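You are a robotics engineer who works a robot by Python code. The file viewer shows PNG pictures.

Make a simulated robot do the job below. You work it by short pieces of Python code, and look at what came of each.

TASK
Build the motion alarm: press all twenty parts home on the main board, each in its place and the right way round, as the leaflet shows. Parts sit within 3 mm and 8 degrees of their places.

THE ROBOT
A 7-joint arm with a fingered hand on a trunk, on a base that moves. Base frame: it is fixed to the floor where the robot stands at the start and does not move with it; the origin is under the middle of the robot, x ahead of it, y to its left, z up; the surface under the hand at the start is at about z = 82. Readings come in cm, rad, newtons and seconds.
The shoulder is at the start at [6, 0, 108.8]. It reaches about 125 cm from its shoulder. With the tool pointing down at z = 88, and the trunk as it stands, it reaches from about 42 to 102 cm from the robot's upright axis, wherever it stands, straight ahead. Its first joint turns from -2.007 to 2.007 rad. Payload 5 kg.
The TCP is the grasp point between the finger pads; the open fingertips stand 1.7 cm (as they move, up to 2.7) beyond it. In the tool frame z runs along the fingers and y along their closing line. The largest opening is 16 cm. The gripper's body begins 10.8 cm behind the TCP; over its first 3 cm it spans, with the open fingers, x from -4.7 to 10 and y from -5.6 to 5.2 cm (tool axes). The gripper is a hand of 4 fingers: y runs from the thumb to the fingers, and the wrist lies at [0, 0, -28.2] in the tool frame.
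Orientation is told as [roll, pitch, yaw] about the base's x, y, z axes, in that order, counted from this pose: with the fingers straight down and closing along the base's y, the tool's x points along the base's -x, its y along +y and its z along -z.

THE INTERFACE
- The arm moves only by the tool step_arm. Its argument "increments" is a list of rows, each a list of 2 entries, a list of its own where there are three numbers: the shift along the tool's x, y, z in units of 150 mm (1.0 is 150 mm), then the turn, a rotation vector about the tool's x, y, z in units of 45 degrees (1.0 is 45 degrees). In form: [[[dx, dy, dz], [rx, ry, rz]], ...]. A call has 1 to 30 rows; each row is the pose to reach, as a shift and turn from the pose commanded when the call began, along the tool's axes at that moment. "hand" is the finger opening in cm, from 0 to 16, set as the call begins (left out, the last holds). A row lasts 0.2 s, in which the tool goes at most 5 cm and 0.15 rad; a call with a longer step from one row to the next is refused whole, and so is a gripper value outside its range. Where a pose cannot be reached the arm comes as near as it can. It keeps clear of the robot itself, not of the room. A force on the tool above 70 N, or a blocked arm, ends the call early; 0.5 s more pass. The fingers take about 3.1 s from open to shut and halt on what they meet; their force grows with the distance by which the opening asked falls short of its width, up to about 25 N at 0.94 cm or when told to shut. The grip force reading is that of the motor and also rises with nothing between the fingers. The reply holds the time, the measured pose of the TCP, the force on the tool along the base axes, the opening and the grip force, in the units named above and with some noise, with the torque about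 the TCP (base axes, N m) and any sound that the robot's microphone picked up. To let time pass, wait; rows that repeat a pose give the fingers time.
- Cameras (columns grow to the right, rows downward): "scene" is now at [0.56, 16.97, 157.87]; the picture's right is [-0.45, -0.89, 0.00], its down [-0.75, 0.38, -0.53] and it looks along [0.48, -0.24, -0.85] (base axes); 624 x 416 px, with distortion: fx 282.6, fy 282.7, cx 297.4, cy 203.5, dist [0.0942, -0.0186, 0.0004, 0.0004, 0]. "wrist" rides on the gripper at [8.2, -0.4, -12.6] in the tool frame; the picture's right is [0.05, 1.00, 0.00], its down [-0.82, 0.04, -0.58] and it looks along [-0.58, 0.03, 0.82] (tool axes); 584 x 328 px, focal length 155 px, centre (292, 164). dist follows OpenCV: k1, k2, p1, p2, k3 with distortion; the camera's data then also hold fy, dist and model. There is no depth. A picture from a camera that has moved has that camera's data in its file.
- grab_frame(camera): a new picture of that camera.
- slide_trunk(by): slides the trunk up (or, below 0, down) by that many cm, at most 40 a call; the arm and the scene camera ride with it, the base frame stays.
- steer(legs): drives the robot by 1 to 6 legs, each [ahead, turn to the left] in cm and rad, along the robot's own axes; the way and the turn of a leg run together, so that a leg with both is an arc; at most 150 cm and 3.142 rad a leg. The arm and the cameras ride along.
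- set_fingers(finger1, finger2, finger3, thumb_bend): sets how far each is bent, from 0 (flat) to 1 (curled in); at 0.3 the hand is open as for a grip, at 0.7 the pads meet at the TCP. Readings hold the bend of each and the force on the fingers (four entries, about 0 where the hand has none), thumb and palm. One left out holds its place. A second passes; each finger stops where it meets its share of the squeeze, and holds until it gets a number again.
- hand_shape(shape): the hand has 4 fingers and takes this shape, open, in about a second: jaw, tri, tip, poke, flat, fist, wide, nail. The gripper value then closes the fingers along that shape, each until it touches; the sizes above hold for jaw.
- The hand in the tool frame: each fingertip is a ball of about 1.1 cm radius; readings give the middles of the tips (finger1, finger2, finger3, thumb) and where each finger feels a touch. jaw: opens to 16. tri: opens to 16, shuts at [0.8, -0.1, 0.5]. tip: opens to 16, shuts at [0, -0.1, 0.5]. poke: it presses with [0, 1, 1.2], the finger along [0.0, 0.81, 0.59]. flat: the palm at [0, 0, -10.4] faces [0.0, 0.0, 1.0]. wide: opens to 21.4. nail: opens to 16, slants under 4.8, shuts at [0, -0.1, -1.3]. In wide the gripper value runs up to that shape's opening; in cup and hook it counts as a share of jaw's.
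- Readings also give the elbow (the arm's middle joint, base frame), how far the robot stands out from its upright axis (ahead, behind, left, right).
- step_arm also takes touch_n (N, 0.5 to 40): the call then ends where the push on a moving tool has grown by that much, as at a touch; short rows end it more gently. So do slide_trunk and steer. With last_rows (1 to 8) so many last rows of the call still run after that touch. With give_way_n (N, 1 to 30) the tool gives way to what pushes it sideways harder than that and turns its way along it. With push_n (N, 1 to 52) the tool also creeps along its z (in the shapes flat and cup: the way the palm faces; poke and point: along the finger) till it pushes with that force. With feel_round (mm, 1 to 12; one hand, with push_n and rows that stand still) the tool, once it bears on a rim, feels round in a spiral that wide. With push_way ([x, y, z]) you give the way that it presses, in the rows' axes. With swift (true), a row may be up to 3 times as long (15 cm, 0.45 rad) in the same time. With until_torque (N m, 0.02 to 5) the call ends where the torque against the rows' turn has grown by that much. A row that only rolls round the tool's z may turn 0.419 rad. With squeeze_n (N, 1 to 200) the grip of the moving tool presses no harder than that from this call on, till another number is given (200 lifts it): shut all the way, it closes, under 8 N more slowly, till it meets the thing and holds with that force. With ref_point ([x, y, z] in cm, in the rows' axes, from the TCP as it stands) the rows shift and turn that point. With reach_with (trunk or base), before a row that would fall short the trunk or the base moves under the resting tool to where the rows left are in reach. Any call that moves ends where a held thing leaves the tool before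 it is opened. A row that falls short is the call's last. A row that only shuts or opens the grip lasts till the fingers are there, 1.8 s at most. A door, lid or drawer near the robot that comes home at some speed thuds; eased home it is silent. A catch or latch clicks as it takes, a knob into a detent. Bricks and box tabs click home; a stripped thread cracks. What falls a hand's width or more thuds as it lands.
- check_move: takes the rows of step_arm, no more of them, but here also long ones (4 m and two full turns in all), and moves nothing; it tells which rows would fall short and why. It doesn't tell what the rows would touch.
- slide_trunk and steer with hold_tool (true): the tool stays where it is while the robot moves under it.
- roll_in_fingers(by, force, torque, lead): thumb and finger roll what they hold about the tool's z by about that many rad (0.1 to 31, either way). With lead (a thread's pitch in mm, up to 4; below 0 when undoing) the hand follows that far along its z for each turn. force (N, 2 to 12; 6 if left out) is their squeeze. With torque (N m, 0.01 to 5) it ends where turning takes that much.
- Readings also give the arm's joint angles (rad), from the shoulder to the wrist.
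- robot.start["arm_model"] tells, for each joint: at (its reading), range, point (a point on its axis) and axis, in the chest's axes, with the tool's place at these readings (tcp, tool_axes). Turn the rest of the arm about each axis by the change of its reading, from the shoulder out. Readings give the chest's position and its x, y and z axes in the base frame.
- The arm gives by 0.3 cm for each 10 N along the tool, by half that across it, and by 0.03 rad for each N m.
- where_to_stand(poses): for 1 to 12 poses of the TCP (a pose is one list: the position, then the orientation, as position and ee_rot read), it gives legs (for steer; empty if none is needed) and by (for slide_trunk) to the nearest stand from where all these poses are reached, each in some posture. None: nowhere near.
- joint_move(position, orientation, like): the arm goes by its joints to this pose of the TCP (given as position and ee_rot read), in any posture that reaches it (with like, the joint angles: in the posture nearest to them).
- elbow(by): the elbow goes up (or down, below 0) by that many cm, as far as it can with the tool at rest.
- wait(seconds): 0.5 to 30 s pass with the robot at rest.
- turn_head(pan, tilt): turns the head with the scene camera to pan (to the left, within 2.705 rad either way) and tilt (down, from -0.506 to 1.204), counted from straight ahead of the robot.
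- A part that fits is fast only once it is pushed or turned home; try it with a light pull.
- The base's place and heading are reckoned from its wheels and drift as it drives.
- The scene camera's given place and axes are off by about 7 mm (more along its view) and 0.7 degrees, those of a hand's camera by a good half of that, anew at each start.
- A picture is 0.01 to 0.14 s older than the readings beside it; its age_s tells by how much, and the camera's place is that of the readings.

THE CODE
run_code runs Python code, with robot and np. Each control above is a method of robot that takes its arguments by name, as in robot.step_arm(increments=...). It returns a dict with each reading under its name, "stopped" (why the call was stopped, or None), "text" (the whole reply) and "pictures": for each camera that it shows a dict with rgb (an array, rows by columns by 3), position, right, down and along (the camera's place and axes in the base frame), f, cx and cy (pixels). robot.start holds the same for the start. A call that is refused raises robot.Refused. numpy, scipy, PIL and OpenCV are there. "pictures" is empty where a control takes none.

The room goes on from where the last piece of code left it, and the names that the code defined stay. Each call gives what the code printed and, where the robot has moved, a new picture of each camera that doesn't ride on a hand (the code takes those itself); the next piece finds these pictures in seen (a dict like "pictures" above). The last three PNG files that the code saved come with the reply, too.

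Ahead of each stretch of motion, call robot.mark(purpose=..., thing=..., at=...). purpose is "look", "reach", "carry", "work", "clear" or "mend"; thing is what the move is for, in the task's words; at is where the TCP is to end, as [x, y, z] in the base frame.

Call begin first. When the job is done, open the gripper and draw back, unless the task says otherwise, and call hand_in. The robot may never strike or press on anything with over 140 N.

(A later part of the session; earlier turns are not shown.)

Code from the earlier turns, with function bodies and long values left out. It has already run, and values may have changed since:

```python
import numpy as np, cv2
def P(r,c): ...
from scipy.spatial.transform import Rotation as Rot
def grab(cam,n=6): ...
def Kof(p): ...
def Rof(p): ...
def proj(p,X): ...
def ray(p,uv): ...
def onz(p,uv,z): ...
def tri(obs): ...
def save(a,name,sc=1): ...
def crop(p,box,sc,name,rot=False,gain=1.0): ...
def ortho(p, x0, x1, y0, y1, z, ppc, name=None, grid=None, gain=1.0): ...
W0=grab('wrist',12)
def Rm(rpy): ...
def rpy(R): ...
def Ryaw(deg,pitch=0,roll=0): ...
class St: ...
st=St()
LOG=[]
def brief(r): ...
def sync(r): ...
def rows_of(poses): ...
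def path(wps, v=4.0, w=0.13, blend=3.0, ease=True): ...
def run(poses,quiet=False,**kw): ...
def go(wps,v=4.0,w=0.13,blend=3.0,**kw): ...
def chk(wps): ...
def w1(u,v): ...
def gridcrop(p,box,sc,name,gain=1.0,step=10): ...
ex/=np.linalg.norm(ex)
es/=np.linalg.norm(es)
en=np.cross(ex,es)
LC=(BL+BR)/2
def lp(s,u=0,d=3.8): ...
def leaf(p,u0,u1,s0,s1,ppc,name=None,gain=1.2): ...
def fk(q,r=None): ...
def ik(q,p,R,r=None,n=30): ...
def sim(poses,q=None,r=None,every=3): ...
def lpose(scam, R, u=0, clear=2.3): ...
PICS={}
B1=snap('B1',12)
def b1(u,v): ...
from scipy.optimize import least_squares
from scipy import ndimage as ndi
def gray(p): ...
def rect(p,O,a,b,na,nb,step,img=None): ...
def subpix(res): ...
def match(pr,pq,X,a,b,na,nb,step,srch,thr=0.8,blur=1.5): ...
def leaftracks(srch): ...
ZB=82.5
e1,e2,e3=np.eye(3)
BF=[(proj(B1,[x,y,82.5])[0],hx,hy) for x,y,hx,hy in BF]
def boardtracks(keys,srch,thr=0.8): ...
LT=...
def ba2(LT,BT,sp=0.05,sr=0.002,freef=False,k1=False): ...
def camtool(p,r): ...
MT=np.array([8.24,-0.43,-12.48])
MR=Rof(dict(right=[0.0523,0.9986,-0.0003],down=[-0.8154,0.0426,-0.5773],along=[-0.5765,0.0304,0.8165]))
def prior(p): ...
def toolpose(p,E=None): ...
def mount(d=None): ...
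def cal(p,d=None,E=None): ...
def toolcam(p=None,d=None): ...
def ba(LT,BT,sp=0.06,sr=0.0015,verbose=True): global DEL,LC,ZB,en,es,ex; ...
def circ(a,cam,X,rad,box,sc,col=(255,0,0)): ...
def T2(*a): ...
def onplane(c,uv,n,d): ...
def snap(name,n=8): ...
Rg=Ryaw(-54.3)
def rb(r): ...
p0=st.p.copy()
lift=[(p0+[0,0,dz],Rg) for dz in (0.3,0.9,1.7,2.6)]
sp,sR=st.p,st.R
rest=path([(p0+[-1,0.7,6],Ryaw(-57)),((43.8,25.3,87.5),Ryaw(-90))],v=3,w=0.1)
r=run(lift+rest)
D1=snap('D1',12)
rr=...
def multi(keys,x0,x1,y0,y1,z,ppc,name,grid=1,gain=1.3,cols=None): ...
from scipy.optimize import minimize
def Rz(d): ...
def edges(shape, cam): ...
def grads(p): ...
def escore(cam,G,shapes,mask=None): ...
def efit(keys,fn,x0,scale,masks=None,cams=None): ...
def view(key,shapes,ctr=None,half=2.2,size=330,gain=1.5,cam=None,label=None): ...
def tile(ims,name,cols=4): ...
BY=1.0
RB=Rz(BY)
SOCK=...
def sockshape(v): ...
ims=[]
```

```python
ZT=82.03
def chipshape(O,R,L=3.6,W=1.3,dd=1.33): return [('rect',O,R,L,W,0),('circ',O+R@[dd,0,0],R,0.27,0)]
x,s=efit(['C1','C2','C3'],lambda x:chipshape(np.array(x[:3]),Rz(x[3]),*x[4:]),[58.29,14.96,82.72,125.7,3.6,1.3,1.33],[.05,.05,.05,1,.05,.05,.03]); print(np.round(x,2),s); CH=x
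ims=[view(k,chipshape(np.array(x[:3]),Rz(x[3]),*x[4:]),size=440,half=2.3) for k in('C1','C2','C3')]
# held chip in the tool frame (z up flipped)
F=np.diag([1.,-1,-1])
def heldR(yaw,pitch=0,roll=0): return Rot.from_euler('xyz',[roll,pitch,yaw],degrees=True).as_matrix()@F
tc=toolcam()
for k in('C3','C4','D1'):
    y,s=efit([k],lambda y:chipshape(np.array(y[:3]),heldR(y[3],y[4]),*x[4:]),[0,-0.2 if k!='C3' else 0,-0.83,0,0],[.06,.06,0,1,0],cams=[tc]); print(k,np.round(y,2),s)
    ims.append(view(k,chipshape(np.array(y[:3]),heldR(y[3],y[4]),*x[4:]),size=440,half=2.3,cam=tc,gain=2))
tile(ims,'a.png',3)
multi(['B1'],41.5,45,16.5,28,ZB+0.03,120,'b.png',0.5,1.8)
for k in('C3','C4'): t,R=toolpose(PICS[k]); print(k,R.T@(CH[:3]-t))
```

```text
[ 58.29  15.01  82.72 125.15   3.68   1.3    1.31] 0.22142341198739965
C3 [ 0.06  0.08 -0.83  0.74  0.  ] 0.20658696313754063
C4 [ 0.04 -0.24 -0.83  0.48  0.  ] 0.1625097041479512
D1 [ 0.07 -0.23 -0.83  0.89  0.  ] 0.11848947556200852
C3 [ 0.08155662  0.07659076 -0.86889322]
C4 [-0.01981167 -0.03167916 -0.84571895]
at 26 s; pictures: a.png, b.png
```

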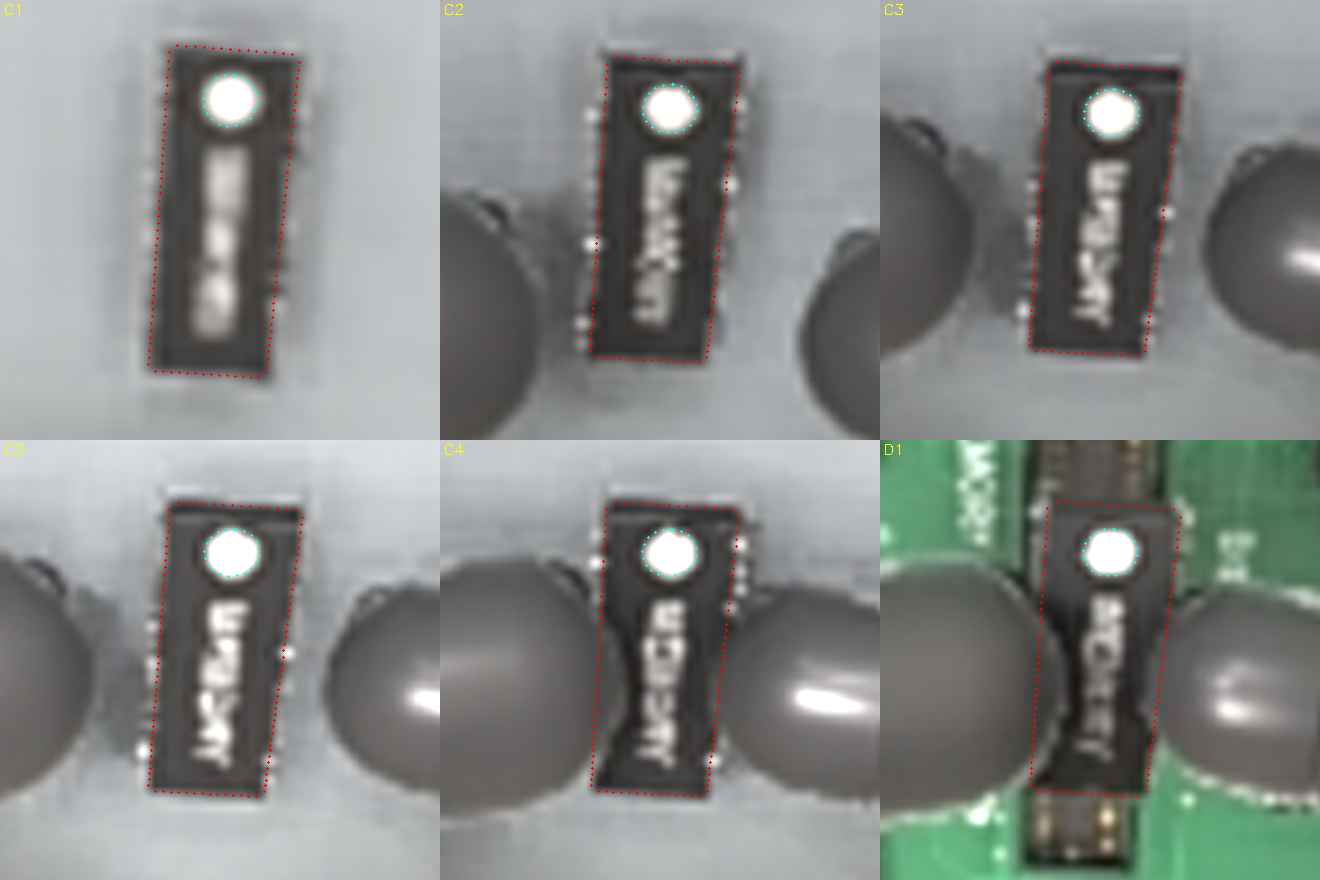

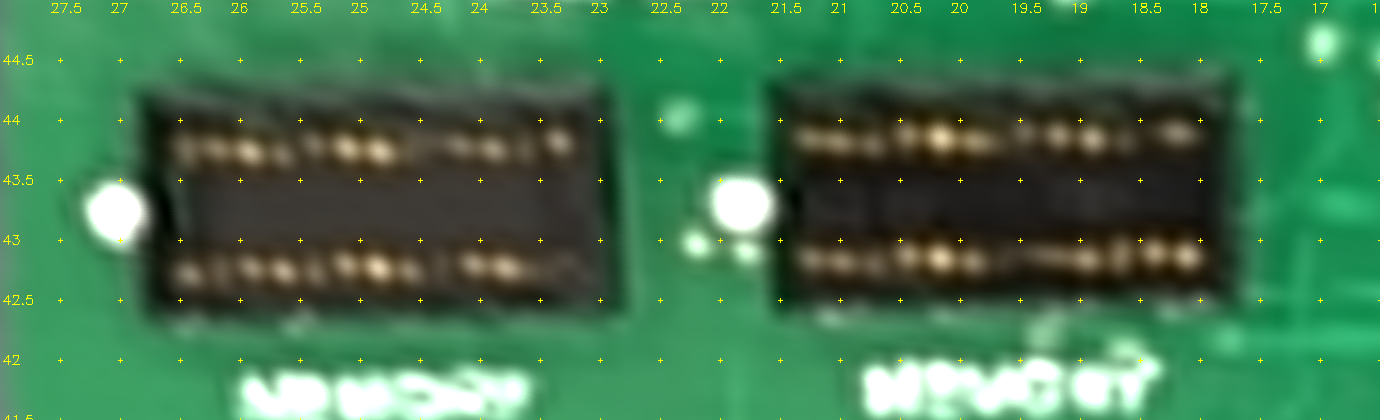

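```python
SOCK['chip1'][1:6]=[43.25,24.77,1.82,3.9,0.32]; SOCK['chip2'][1:6]=[43.34,19.6,1.82,3.9,0.32]; SOCK['buz'][1:3]=[43.45,14.63]
def relshape(x): return [('box',np.array([x[0],x[1],ZT]),Rz(x[2]),x[3],x[4],x[5],x[6])]
ims=[]
for nm,x0,ks in(('relA',[57.9,28.5,5,1.9,1.55,.5,2.0],['C1','D1','C2']),('relB',[71.3,26.5,12,1.9,1.55,.5,2.0],['C1','D1','B1'])):
    x=x0
    for it in range(2): x,s=efit(ks,relshape,x,[.15,.15,4,.08,.08,.08,.1])
    print(nm,np.round(x,2),s); globals()[nm]=x
    ims+=[view(k,relshape(x),ctr=[x[0],x[1],83.2],size=440,half=2.6,gain=1.2) for k in ks]
tile(ims,'a.png',3)
gridcrop(D1,(380,100,480,200),10,'b.png',1.8);
```

```text
relA [57.92 28.59  3.55  1.87  1.5   0.51  2.03] 0.08368048118284498
relB [71.52 26.68 12.02  1.59  1.84  0.17  2.01] 0.12357627559604446
at 26 s; pictures: a.png, b.png
```

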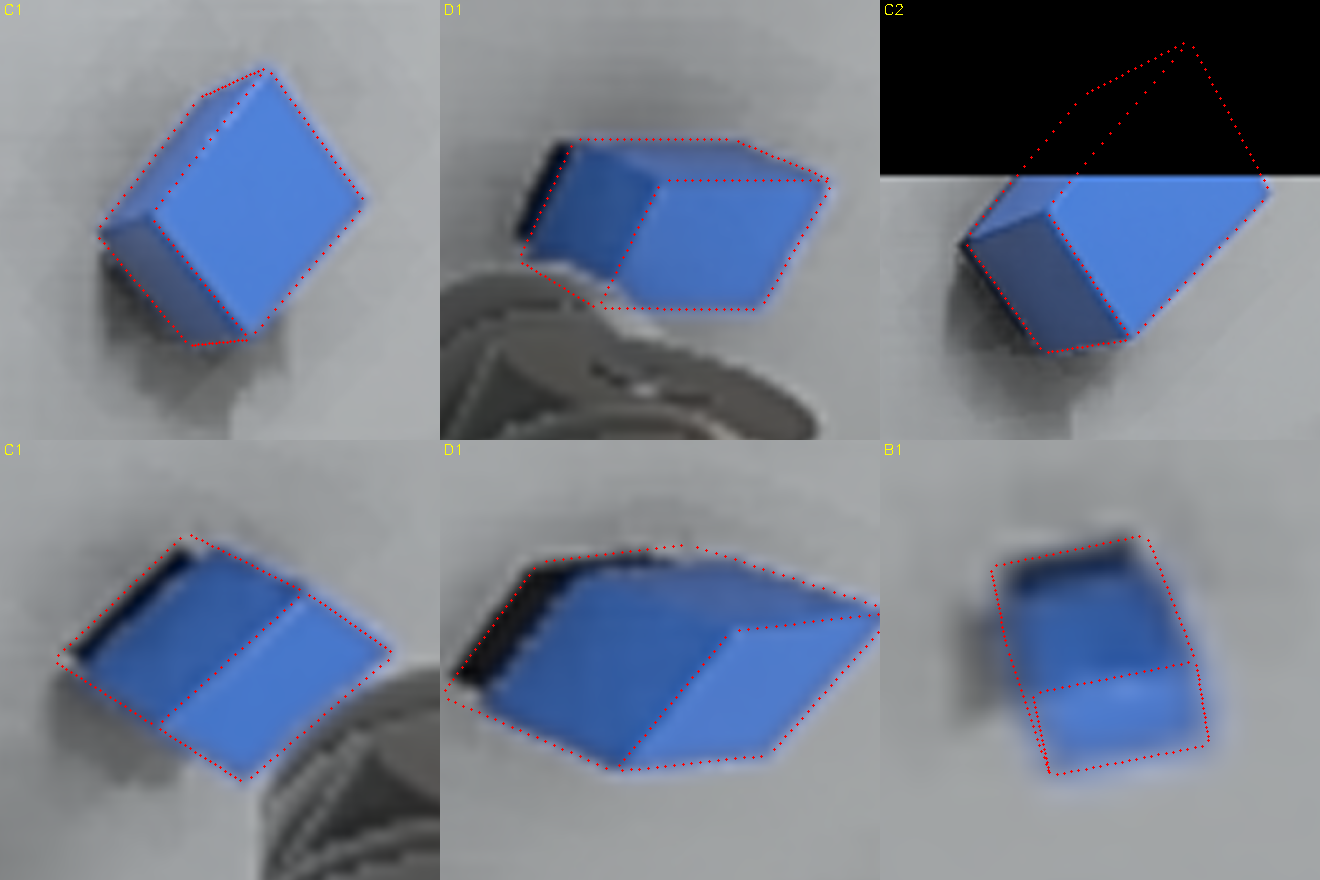

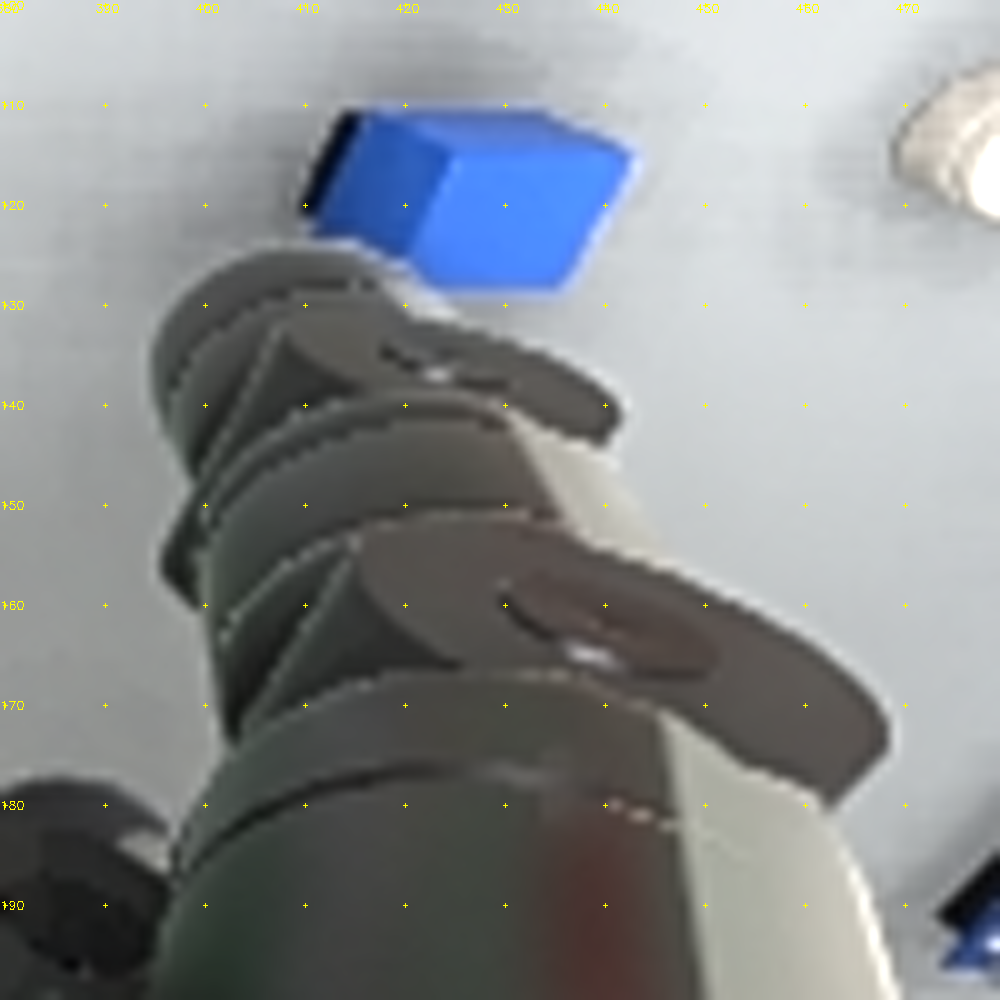

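```python
for l in LOG[-5:]: print(l['clock'],l['bend'],l['fingertips'],l['gripper_width'])
print(LOG[-1].keys())
```

```text
16.2 [0.01, 0.68, 0.02, 0.43] [[3.03, 12.47, -1.53], [-0.03, 2.56, -1.14], [-3.0, 12.45, -1.48], [0.0, -4.17, -0.56]] 4.57
18.9 [0.02, 0.7, 0.0, 0.55] [[3.02, 12.47, -1.39], [0.06, 2.22, -1.24], [-3.08, 12.55, -1.51], [0.02, -2.49, -1.31]] 2.25
21.0 [0.02, 0.7, 0.01, 0.55] [[2.97, 12.47, -1.43], [0.06, 2.22, -1.24], [-3.08, 12.43, -1.37], [0.0, -2.42, -1.38]] 2.31
22.5 [0.08, 0.73, 0.08, 0.58] [[3.0, 11.73, -0.93], [0.06, 1.3, -1.18], [-2.94, 11.73, -0.87], [0.01, -1.88, -1.43]] 0.92
25.6 [0.22, 0.73, 0.18, 0.58] [[2.99, 10.05, 0.17], [0.06, 1.3, -1.18], [-3.04, 10.59, 0.1], [0.07, -1.83, -1.4]] 0.75
dict_keys(['stopped', 'text', 'clock', 'position', 'ee_rot', 'ft_force', 'ft_torque', 'gripper_width', 'grasp_force', 'shape', 'bend', 'finger forces', 'fingertips', 'touch', 'joint angles', 'elbow', "joints allow a turn about the tool's z of", 'trunk travel left (down, up)', 'robot x, y, heading', 'stands out', 'chest position', 'chest axes', 'head pan, tilt'])
at 26 s; pictures: none, as the robot has not moved
```

```python
def locate(name,keys=None,verbose=True):
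    # refine this picture's pose against the board map
    p=PICS[name]; pr=cal(B1)
    for srch in(10,5):
        pq=cal(p); Xs=[];U=[]
        for uv,hx,hy in BF:
            X=onz(pr,[uv],ZB)[0]; m=match(pr,pq,X,e1,e2,int(hx*40)|1,int(hy*40)|1,0.05,srch,0.8,2.0)
            if m: Xs.append(X);U.append(proj(pq,m[0])[0])
        if len(Xs)<2: print('too few'); return toolpose(p)
        Xs=np.array(Xs);U=np.array(U)
        s=least_squares(lambda E:np.r_[(proj(cal(p,E=E),Xs)-U).ravel(),E[:3]/0.0015*.15,E[3:]/0.06*.15],p['E'],loss='soft_l1',f_scale=0.3,x_scale=[.002]*3+[.05]*3)
        p['E']=s.x
    t,R=toolpose(p)
    if verbose: print(name,'n',len(Xs),'res',np.round(np.median(np.linalg.norm(proj(cal(p),Xs)-U,axis=1)),2),'E',np.round(s.x[3:],2),'tcp',np.round(t,2),np.round(np.degrees(rpy(R)),2))
    return t,R
st.p,st.R=toolpose(D1)
Rp=Ryaw(-88.1); HO=np.array([0.02,-0.23,-0.14])
tgt=np.array([43.25,24.77,ZB+0.32])-Rp@HO; print(tgt)
robot.mark(purpose='carry',thing='chip',at=list(tgt))
r=go([(tgt+[0,0,0.55],Rp)],v=1.5); print(r['fingertips'],r['bend'])
D2=snap('D2'); t,R=locate('D2')
y,s=efit(['D2'],lambda y:chipshape(np.array(y[:3]),heldR(y[3],y[4]),*CH[4:]),[0.07,-0.23,-0.83,0.9,0],[.04,.04,0,1,0],cams=[tc]); print(np.round(y,2))
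print('chip bottom',t+R@(y[:3]+[-0.05,0,0.69]))
hs=chipshape(t+R@y[:3],R@heldR(y[3]),*CH[4:])
tile([view('D2',sockshape(SOCK['chip1'])+hs,size=700,half=3,gain=2.2),view('D2',[],ctr=[43.25,24.77,ZB],size=700,half=3,gain=2.2)],'a.png')
```

```text
[43.48053665 24.75763669 83.79369591]
t 26.9 pos [43.73, 24.73, 84.26] rot° [  0.2   0.1 -87.9] F [0.4, -1.4, -0.1] w 0.74 gf 4.3 stop None
  >> touch: [-, [0.06, 0.52, -0.84], -, [0.03, -0.86, -0.73]]
  >> joints allow a turn about the tool's z of: [3.491, -4.363]
[[2.99, 10.05, 0.17], [0.06, 1.3, -1.18], [-3.04, 10.59, 0.1], [0.07, -1.83, -1.4]] [0.22, 0.73, 0.18, 0.58]
D2 n 16 res 0.15 E [-0.02 -0.01 -0.05] tcp [43.62 24.71 84.24] [  0.23   0.09 -87.91]
[ 0.08 -0.26 -0.83  1.31  0.  ]
chip bottom [43.36536552 24.72833619 84.37622543]
at 27 s; pictures: scene, a.png
```

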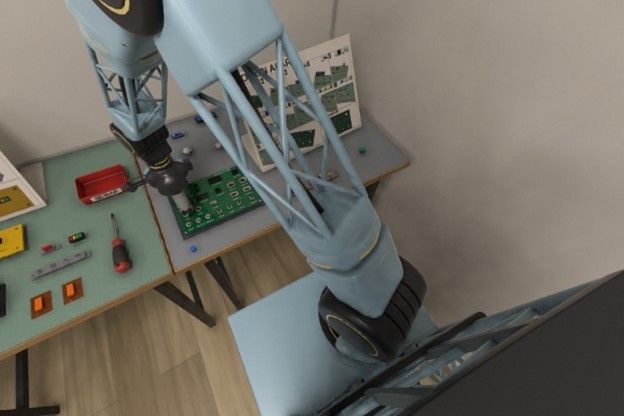

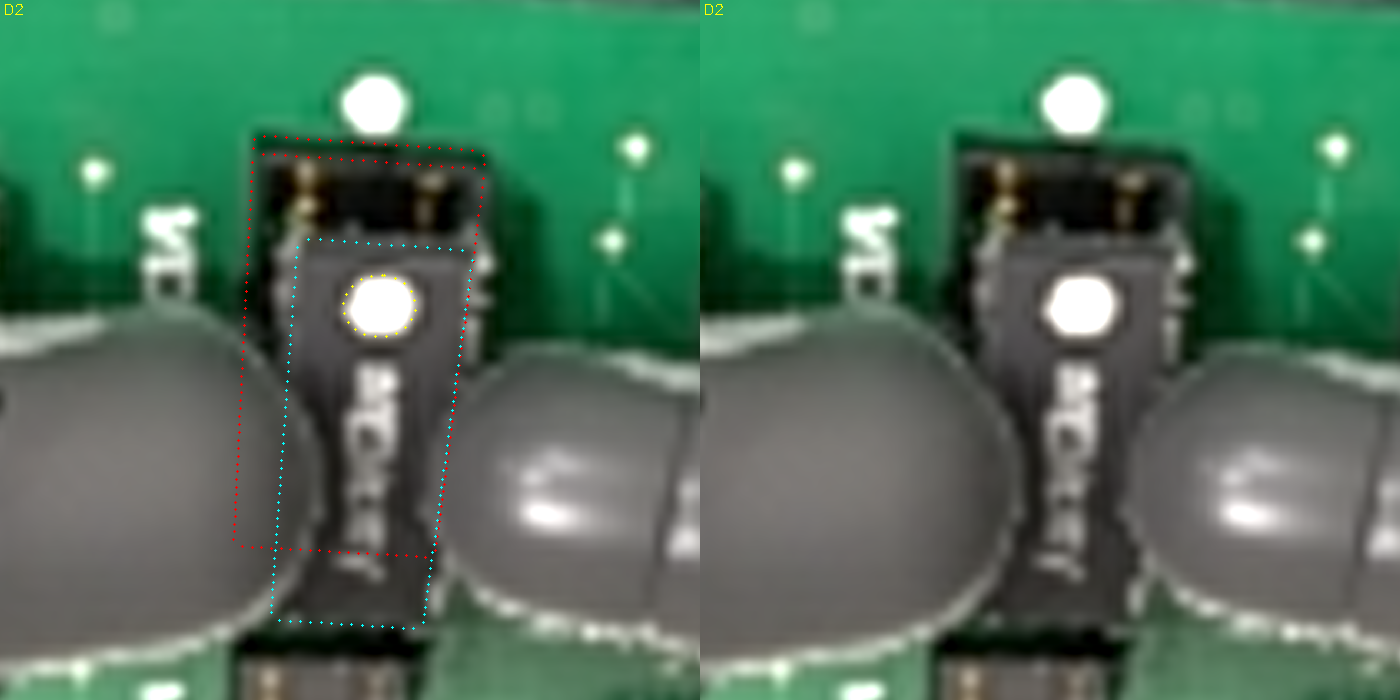

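```python
p=st.p+[-0.10,0.04,0]; Rp=Ryaw(-88.0)
r=run([(p+[0,0,-d],Rp) for d in (0.15,0.3,0.42,0.54,0.66,0.78,0.9,1.0,1.1)],touch_n=3); rb(r)
D3=snap('D3'); t,R=locate('D3')
def heldchip(k,x0):
    y,s=efit([k],lambda y:chipshape(np.array(y[:3]),heldR(y[3],y[4]),*CH[4:]),x0,[.04,.04,0,1,0],cams=[tc]); t,R=toolpose(PICS[k]); print(np.round(y,2),'chip bottom',np.round(t+R@(y[:3]+[-0.05,0,0.69]),2))
    return chipshape(t+R@y[:3],R@heldR(y[3]),*CH[4:])
hs=heldchip('D3',[0.07,-0.23,-0.83,0.9,0])
tile([view('D3',sockshape(SOCK['chip1'])+hs,size=700,half=3,gain=2.2),view('D3',[],ctr=[43.25,24.77,ZB],size=700,half=3,gain=2.2)],'a.png')
```

```text
t 28.5 pos [43.56, 24.69, 83.79] rot° [  0.2   0.1 -87.9] F [0.5, -0.2, 1.1] w 0.76 gf 4.9 stop stopped in row 6: the force on the tool changed by as much as was asked; the commanded pose now lies on the row's line, as far along as the tool got
  >> touch: [-, [-0.05, 0.52, -0.69], -, [-0.11, -0.91, -0.73]]
  >> joints allow a turn about the tool's z of: [3.491, -4.363]
  >> stopped in row 6: the force on the tool changed by as much as was asked; the commanded pose now lies on the row's line, as far along as the tool got
   tips [0.06, 1.3, -1.18] [0.07, -1.83, -1.4] ff [0.1, 3.8, 0.0, 0.0, 4.5, 0.0] T [0.01, 0.01, 0.0]
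D3 n 17 res 0.16 E [-0.04  0.05 -0.05] tcp [43.49 24.77 83.75] [ 1.600e-01  6.000e-02 -8.797e+01]
[ 0.08 -0.25 -0.83  0.34  0.  ] chip bottom [43.23 24.79 83.89]
at 29 s; pictures: scene, a.png
```

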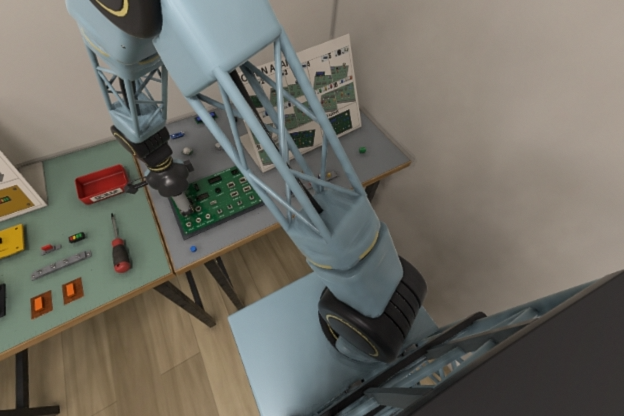

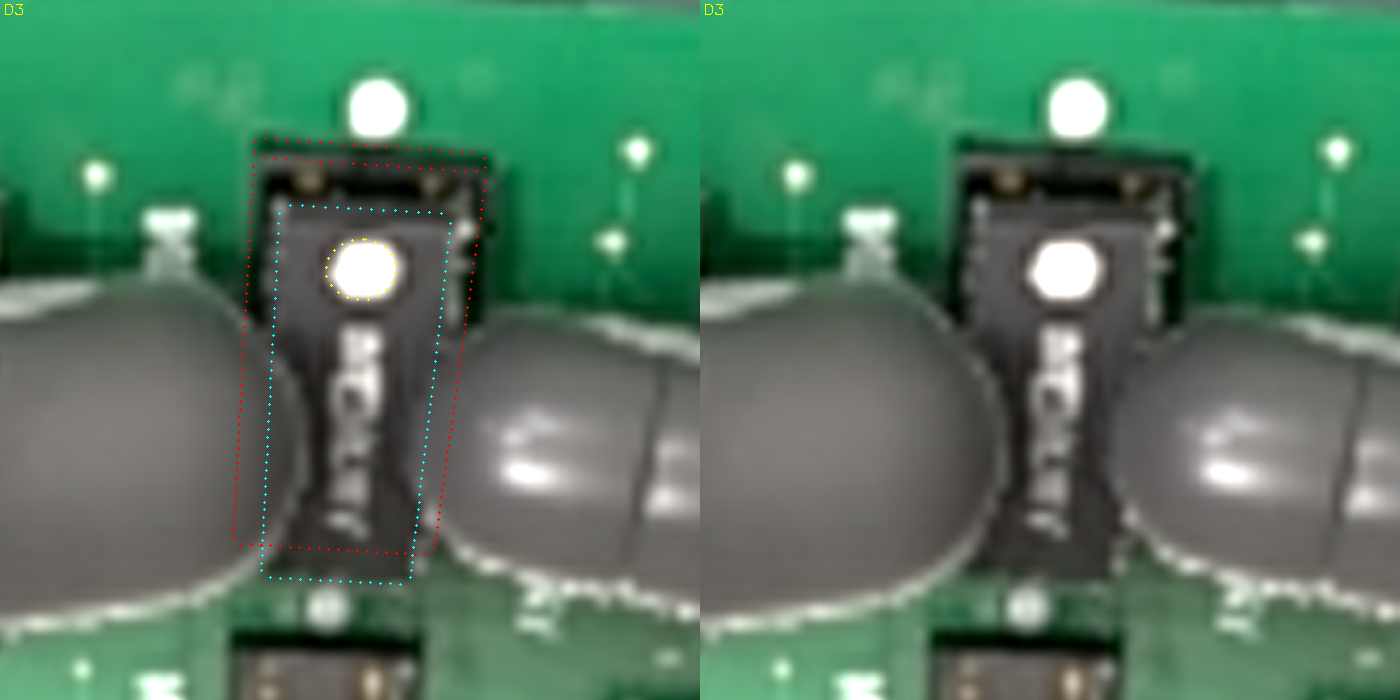

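```python
robot.mark(purpose='work',thing='chip',at=[43.5,24.77,83.5])
r=run([(st.p,st.R)]*6,push_n=8); rb(r)
D4=snap('D4'); t,R=locate('D4')
hs=heldchip('D4',[0.07,-0.23,-0.83,0.5,0])
tile([view('D4',sockshape(SOCK['chip1'])+hs,size=700,half=3,gain=2.2),view('D4',[],ctr=[43.25,24.77,ZB],size=700,half=3,gain=2.2)],'a.png')
```

```text
t 29.9 pos [43.59, 24.65, 83.74] rot° [  0.2   0.1 -87.9] F [-1.1, -1.2, 7.5] w 0.86 gf 5.1 stop None
  >> mean force: [-1.07, -0.17, 6.53]
  >> touch: [-, [0.05, 0.62, -0.59], -, [-0.12, -1.0, -0.44]]
  >> joints allow a turn about the tool's z of: [3.491, -4.363]
   tips [0.06, 1.3, -1.18] [0.07, -1.83, -1.4] ff [0.1, 8.6, 0.0, 0.1, 9.8, 0.1] T [0.01, 0.06, 0.01]
D4 n 16 res 0.15 E [-0.04  0.06 -0.03] tcp [43.52 24.74 83.71] [  0.18   0.12 -87.99]
[ 0.07 -0.23 -0.83  0.44  0.  ] chip bottom [43.29 24.75 83.85]
at 30 s; pictures: scene, a.png
```

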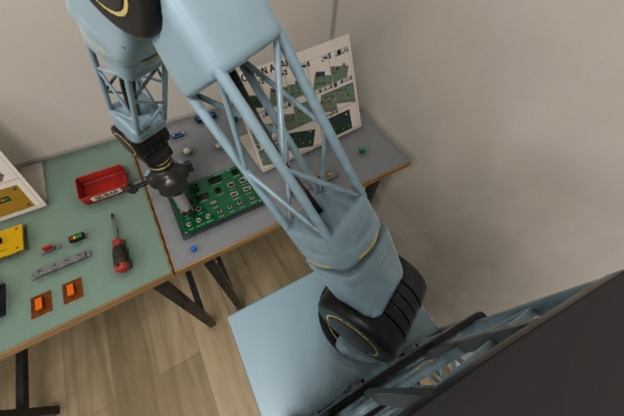

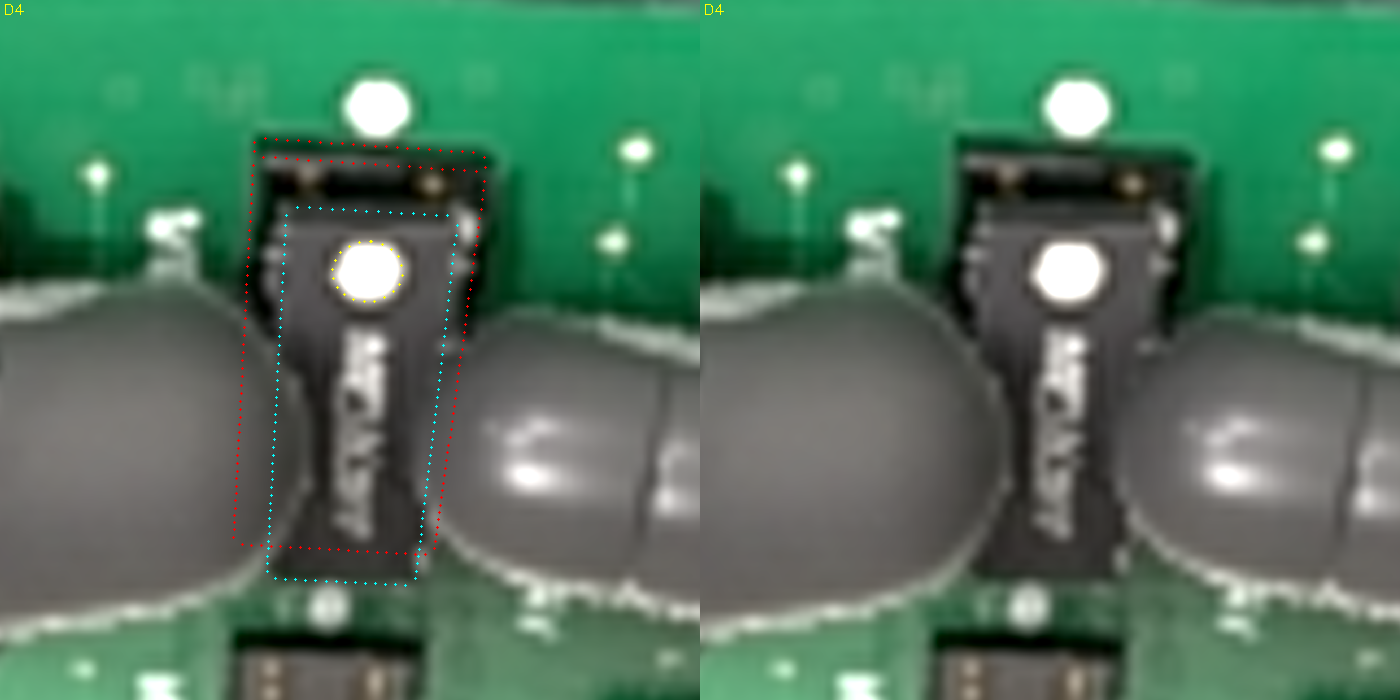

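```python
st.p,st.R=toolpose(D4); st.p=st.p+[-0.05,0,-0.22]
p=st.p.copy()
r=run([(p+[0,0,d],st.R) for d in (0.15,0.25,0.3,0.8,1.4)],hand=1.9); rb(r); print(r['fingertips'],r['bend'])
D5=snap('D5'); t,R=locate('D5')
x,s=efit(['D5'],lambda x:chipshape(np.array(x[:3]),Rz(x[3]),*CH[4:]),[43.27,24.82,84.5,91],[.04,0,.08,1]); print(np.round(x,2))
tile([view('D5',sockshape(SOCK['chip1'])+chipshape(np.array(x[:3]),Rz(x[3]),*CH[4:]),size=700,half=3,gain=2.2),view('D5',[],ctr=[43.25,24.77,ZB],size=700,half=3,gain=2.2)],'a.png')
```

```text
t 31.4 pos [43.54, 24.77, 84.82] rot° [  0.2   0.1 -87.9] F [-1.2, -0.8, -1.1] w 1.93 gf 0.0 stop None
  >> joints allow a turn about the tool's z of: [3.491, -4.363]
   tips [-0.03, 1.94, -1.18] [-0.1, -2.39, -1.37] ff [0.0, 0.1, 0.1, 0.1, 0.1, 0.1] T [-0.02, 0.01, 0.01]
[[2.93, 11.85, -1.03], [-0.03, 1.94, -1.18], [-3.08, 11.99, -1.02], [-0.1, -2.39, -1.37]] [0.06, 0.71, 0.05, 0.56]
D5 n 14 res 0.1 E [-0.01 -0.02 -0.02] tcp [43.51 24.76 84.84] [ 1.700e-01  7.000e-02 -8.796e+01]
[43.37 24.82 84.24 92.37]
at 31 s; pictures: scene, a.png
```

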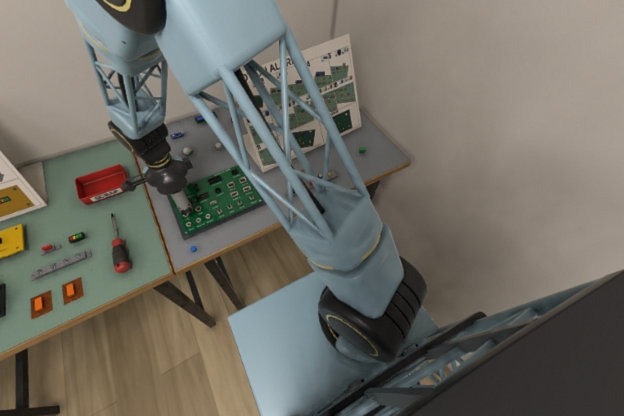

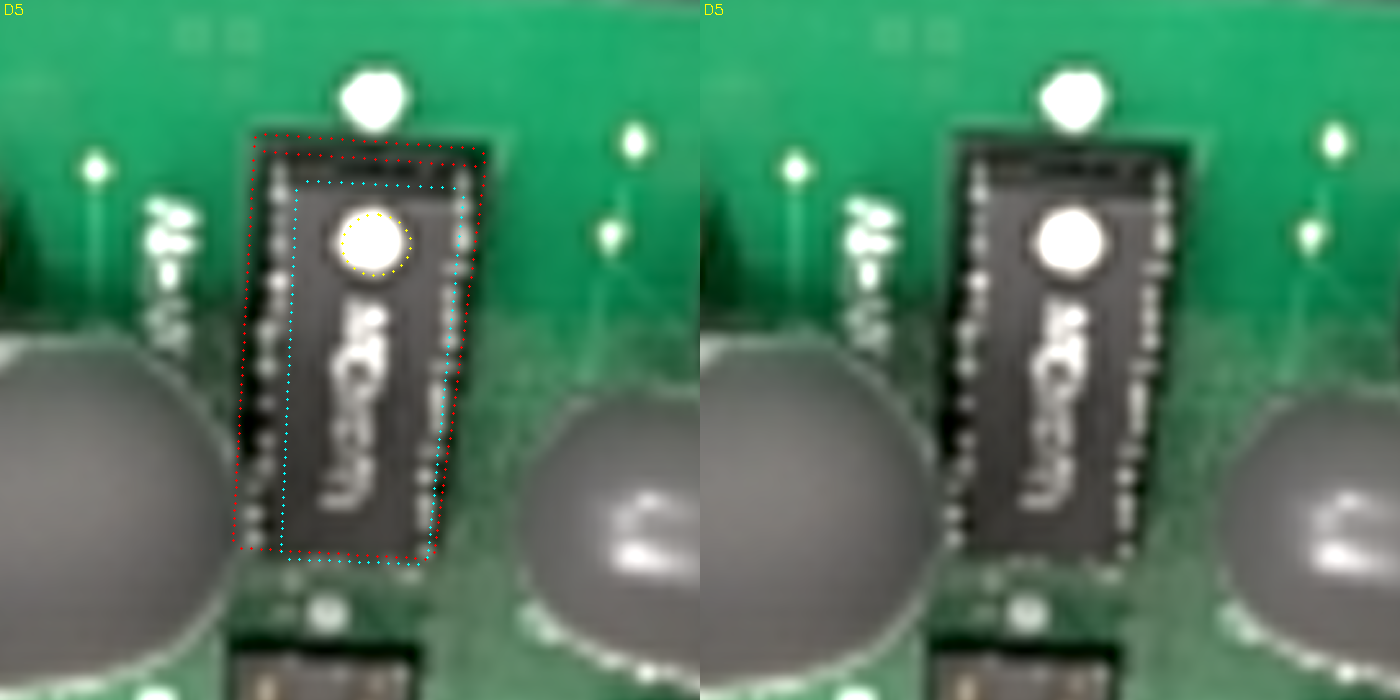

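```python
st.p,st.R=toolpose(D5)
p=np.array([43.44,24.77,st.p[2]])
robot.mark(purpose='work',thing='chip',at=[43.44,24.77,84.1])
r=run([(p,st.R)]*12,hand=0,push_n=15); rb(r); print(r['fingertips'],r['bend'])
D6=snap('D6'); t,R=locate('D6')
tile([view('D6',[],ctr=[43.25,24.77,ZB],size=700,half=4,gain=2.2)],'a.png')
```

```text
t 34.7 pos [43.59, 24.77, 84.15] rot° [  0.3   0.2 -87.9] F [-0.4, 0.5, 14.0] w 0.01 gf 5.0 stop None
  >> mean force: [0.18, 0.07, 12.88]
  >> touch: [-, [0.02, 0.26, -0.58], -, [0.0, -0.57, -0.62]]
  >> joints allow a turn about the tool's z of: [3.491, -4.363]
  >> heard: snap
   tips [0.0, 0.72, -1.33] [-0.08, -1.25, -1.52] ff [0.1, 11.9, 0.0, 0.0, 11.4, 0.0] T [-0.01, 0.0, -0.04]
[[3.01, 9.95, 0.11], [0.0, 0.72, -1.33], [-2.95, 9.91, 0.19], [-0.08, -1.25, -1.52]] [0.22, 0.76, 0.23, 0.86]
D6 n 16 res 0.12 E [-0.02 -0.01  0.01] tcp [43.51 24.76 84.11] [  0.33   0.21 -88.  ]
at 35 s; pictures: scene, a.png
```

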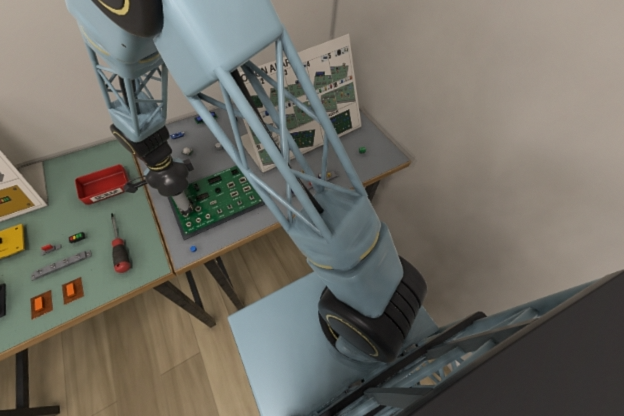

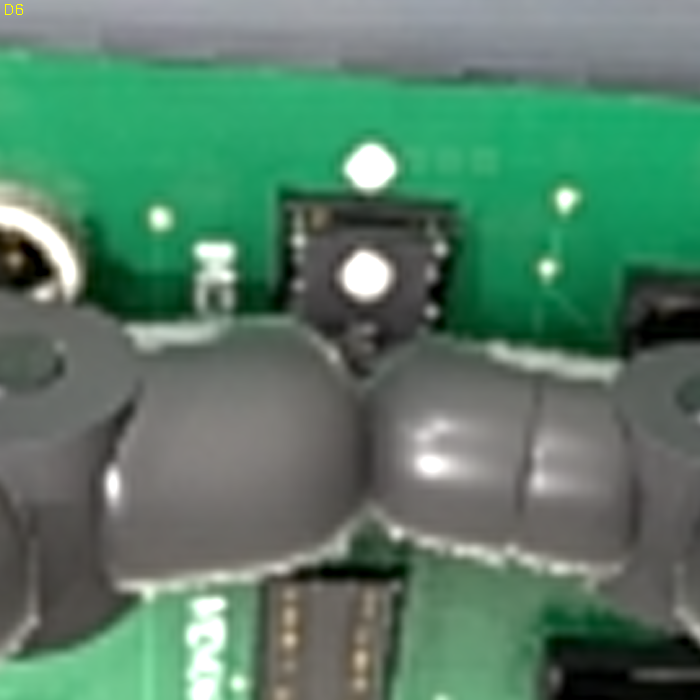

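```python
W0['r']=dict(position=robot.start['position'],ee_rot=robot.start['ee_rot']); W0['tp'],W0['tR']=prior(W0); W0['E']=np.zeros(6); PICS['W0']=W0
A=np.vstack([gridcrop(PICS[k],(150,170,330,290),4,None,1.5,20) for k in('C1','C3')])
B=np.vstack([gridcrop(W0,(200,100,380,220),4,None,1.5,20),gridcrop(B1,(100,170,280,290),4,None,1.5,20)])
save(np.hstack([A,B]),'a.png')
print(onz(cal(W0),[(262,129.5),(286,146),(328,138.5),(368,133.5)],82.7))
print('orange',T2(('W0',(285.5,146)),('C1',b1(786,135))),'term',T2(('W0',(327.5,138)),('C1',b1(755,178))),'buz',T2(('W0',(367.5,133.5)),('C1',b1(701,232))))
gridcrop(D1,(270,230,370,290),10,'b.png',1.5);
print([np.round(x,2) for x in (LC,es,ex,en)])
```

```text
[[ 72.68756365 -31.75675532  82.7       ]
 [ 77.59112484 -24.78962432  82.7       ]
 [ 74.40841386 -12.57907635  82.7       ]
 [ 72.19519632  -1.38090463  82.7       ]]
orange (array([ 77.71, -24.91,  82.7 ]), [[0.1, 0.3], [-0.3, -0.2]]) term (array([ 74.08, -12.87,  83.12]), [[0.0, 0.0], [-0.0, -0.0]]) buz (array([72.08, -1.73, 83.12]), [[0.0, 0.2], [-0.2, -0.1]])
[array([ 45.79, -21.77,  82.16]), array([0.5 , 0.03, 0.87]), array([ 0.07, -1.  , -0.01]), array([-0.86, -0.06,  0.5 ])]
at 35 s; pictures: a.png, b.png
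```

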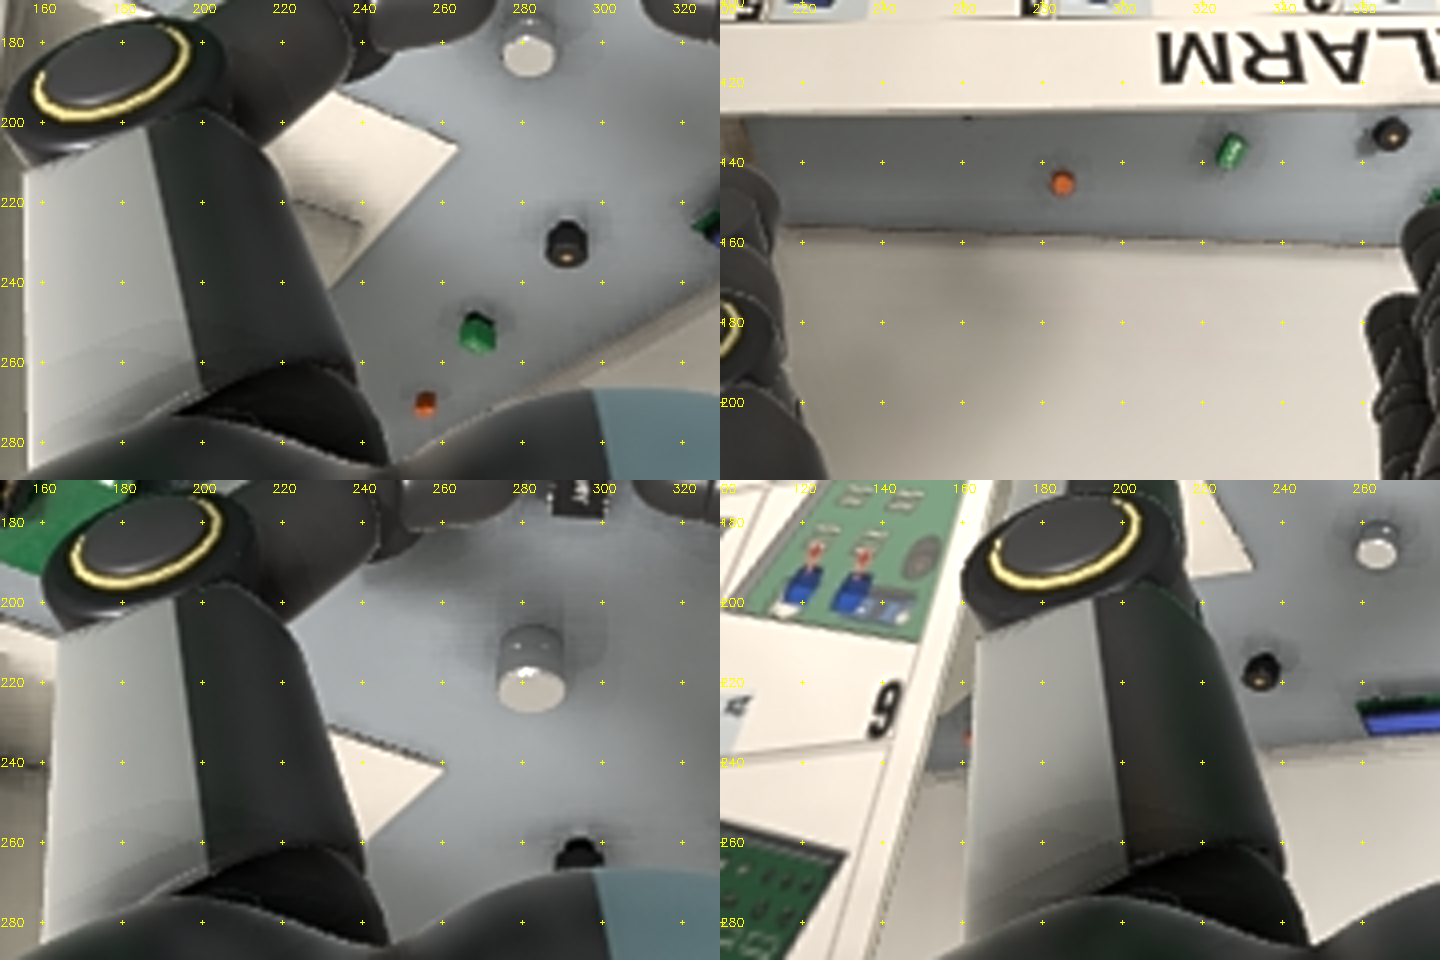

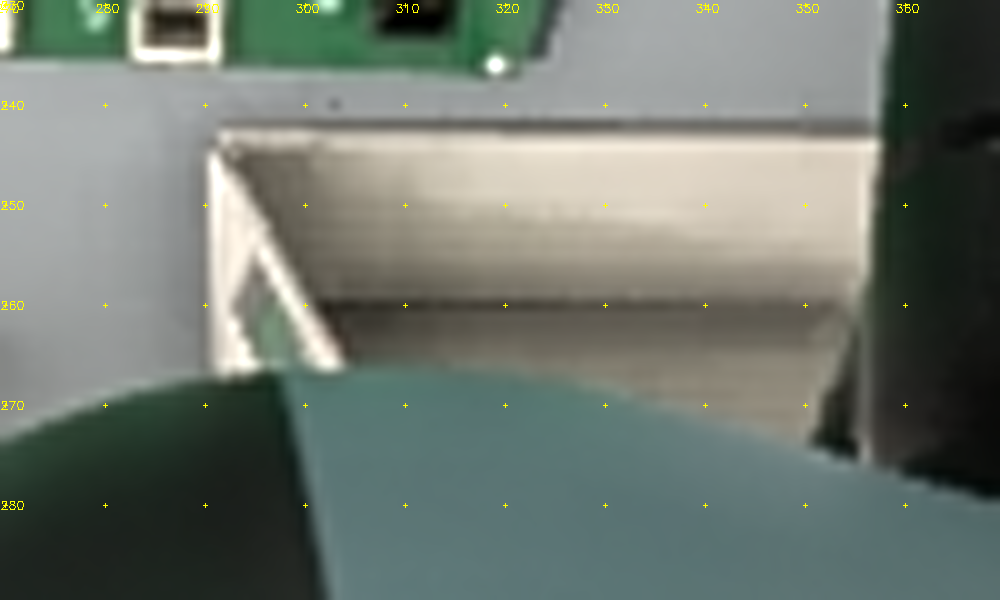

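```python
st.p,st.R=toolpose(D6); st.p=st.p+[-0.05,0,-0.42]
robot.mark(purpose='clear',thing='chip',at=[43.5,24.7,88])
r=go([((43.5,24.7,88),Ryaw(-88))],v=3,hand=2.4)
D7=snap('D7',12); locate('D7')
x,s=efit(['D5','D7'],lambda x:chipshape(np.array(x[:3]),Rz(x[3]),*CH[4:]),[43.27,24.82,84.3,91],[.04,0.04,.08,1]); print(np.round(x,2))
tile([view('D7',chipshape(np.array(x[:3]),Rz(x[3]),*CH[4:]),size=600,half=3,gain=2)],'a.png')
robot.mark(purpose='reach',thing='chip',at=[69,-28,114])
r=robot.slide_trunk(by=25); sync(r); brief(r)
r=robot.steer(legs=[[8,0]]); sync(r); print(r['text'])
wps=[((69,-28,114),Ryaw(-180))]
sim(path(wps)); chk(wps)
```

```text
t 35.8 pos [43.46, 24.56, 87.67] rot° [  0.1  -0.3 -88.1] F [-0.3, 0.5, 0.5] w 2.27 gf 0.1 stop None
  >> joints allow a turn about the tool's z of: [3.491, -4.363]
D7 n 18 res 0.15 E [0.03 0.04 0.02] tcp [43.42 24.62 87.69] [ 6.000e-02 -3.100e-01 -8.798e+01]
[43.2  24.85 84.31 89.98]
t 39.4 pos [43.38, 24.61, 112.77] rot° [  0.1  -0.3 -88. ] F [0.3, 0.0, 0.3] w 2.35 gf 0.0 stop None
clock: 40.7
position: [51.27, 24.5, 112.78]
ee_rot: [0.0, -0.006, -1.538]
ft_force: [-0.7, -0.6, -0.2]
ft_torque: [-0.01, 0.02, 0.0]
gripper_width: 2.35
grasp_force: 0.2
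shape: nail
bend: [0.01, 0.7, 0.02, 0.54]
finger forces: [0.0, 0.1, 0.1, 0.1, 0.0, 0.0]
fingertips: [[3.01, 12.51, -1.48], [-0.01, 2.2, -1.19], [-2.93, 12.39, -1.5], [0.02, -2.52, -1.38]]
joint angles: [-0.454, 0.489, -0.005, 2.032, -0.003, 0.623, 0.412]
elbow: [23.76, 11.76, 175.9]
trunk travel left (down, up): [-69.4, 29.6]
robot x, y, heading: [-6.97, -0.05, -0.009]
stands out: [72.0, 31.0, 35.6, 35.0]
chest position: [-6.75, 0.12, 133.95]
chest axes: [[1.0, -0.0058, -0.0007], [0.0058, 1.0, -0.0002], [0.0007, 0.0002, 1.0]]
head pan, tilt: [-0.471, 1.009]
[-0.43  0.49 -0.02  2.04  0.01  0.62  0.42] elb [ 24.   11.2 176.1] err 0.0
[-0.31  0.49 -0.11  2.03  0.08  0.63  0.49] elb [ 25.4   7.7 176. ] err 0.0
[-0.19  0.52 -0.2   1.97  0.16  0.67  0.56] elb [ 27.5   4.4 175.1] err 0.0
[-0.07  0.59 -0.28  1.85  0.23  0.74  0.67] elb [ 30.5   1.  173.1] err 0.0
[ 0.03  0.69 -0.36  1.68  0.31  0.83  0.8 ] elb [ 34.   -2.7 169.9] err 0.0
[ 0.1   0.78 -0.42  1.52  0.36  0.92  0.93] elb [ 36.7  -5.8 166.7] err 0.0
every row is in reach
fingertips at the last pose, as now bent (base frame): [[72.0, -40.4, 115.5], [69.0, -30.1, 115.2], [66.0, -40.3, 115.5], [69.0, -25.4, 115.4]]
at 41 s; pictures: scene, a.png
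```

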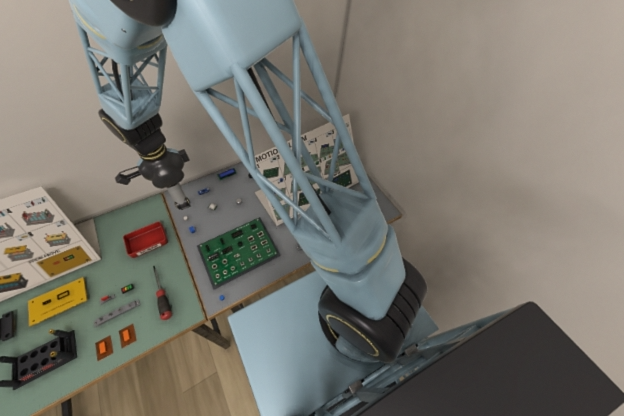

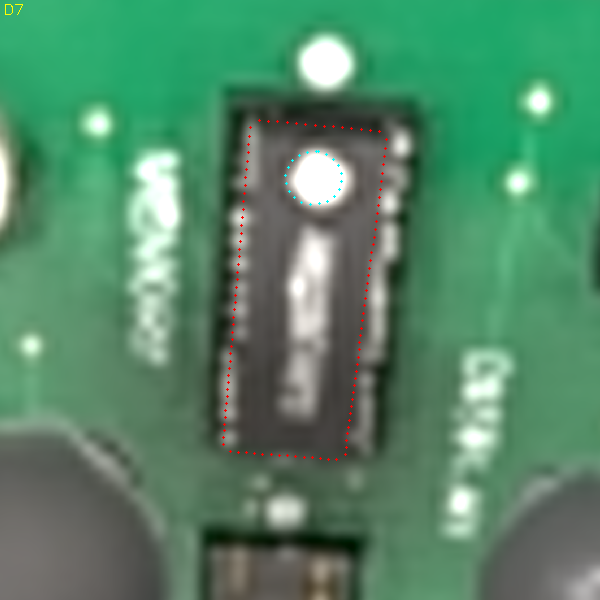

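```python
TM=np.zeros(4) # dx,dy,dz,yaw about (45,15)
def tomap(p,R,T=None):
    T=TM if T is None else T
    Q=Rot.from_euler('z',T[3]).as_matrix(); c=np.array([45,15,0.]); return Q@(np.array(p)-c)+c+T[:3],Q@R
def prior0(p):
    R1=Rm(p['r']['ee_rot']); p1=np.array(p['r']['position']); R2=Rof(p).T@MR; p2=p['position']-R2@MT
    return 0.6*p1+0.4*p2, Rot.from_matrix([R1,R2]).mean().as_matrix()
def prior(p): return tomap(*prior0(p))
def sync(r): st.p,st.R=tomap(r['position'],Rm(r['ee_rot'])); st.r=r
def bmatches(name,srch,thr=0.8,blur=2.0):
    pq=cal(PICS[name]); pr=cal(B1); Xs=[];U=[]
    for uv,hx,hy in BF:
        X=onz(pr,[uv],ZB)[0]; m=match(pr,pq,X,e1,e2,int(hx*40)|1,int(hy*40)|1,0.05,srch,thr,blur)
        if m: Xs.append(X);U.append(proj(pq,m[0])[0])
    return np.array(Xs),np.array(U)
E1=snap('E1',16)
for sr_ in(14,6):
    Xs,U=bmatches('E1',sr_,0.75,3.0)
    def f(T):
        E1['tp'],E1['tR']=tomap(*prior0(E1),T); return np.r_[(proj(cal(E1),Xs)-U).ravel(),T[2]/0.05*.15,T[3]/0.005*.15]
    s=least_squares(f,TM,loss='soft_l1',f_scale=0.3,x_scale=[.1,.1,.1,.003]); TM=s.x; f(TM); print(len(Xs),np.round(TM,4),np.median(np.abs(s.fun)))
sync(st.r)
r=go([((69,-28,114),Ryaw(-180))],v=4.5)
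print(r['joint angles'],r['elbow'],r['stands out'])
E2=snap('E2',16)
crop(E2,(0,0,584,328),2.4,'b.png',False,1.2)
ortho(cal(E2),55,85,-52,-2,82.6,27,'a.png',2,1.3);
```

```text
16 [0.1163 0.0775 0.0006 0.0017] 0.0698165971457243
17 [0.1202 0.08   0.0046 0.002 ] 0.07512417794410453
t 44.0 pos [68.73, -28.28, 114.21] rot° [ -0.2   0.  180. ] F [0.4, -0.1, -0.2] w 2.35 gf 0.0 stop None
  >> joints allow a turn about the tool's z of: [2.443, -4.887]
[0.11, 0.773, -0.41, 1.517, 0.36, 0.929, 0.934] [36.51, -6.18, 166.75] [86.5, 31.0, 35.0, 41.8]
at 44 s; pictures: scene, b.png, a.png
```

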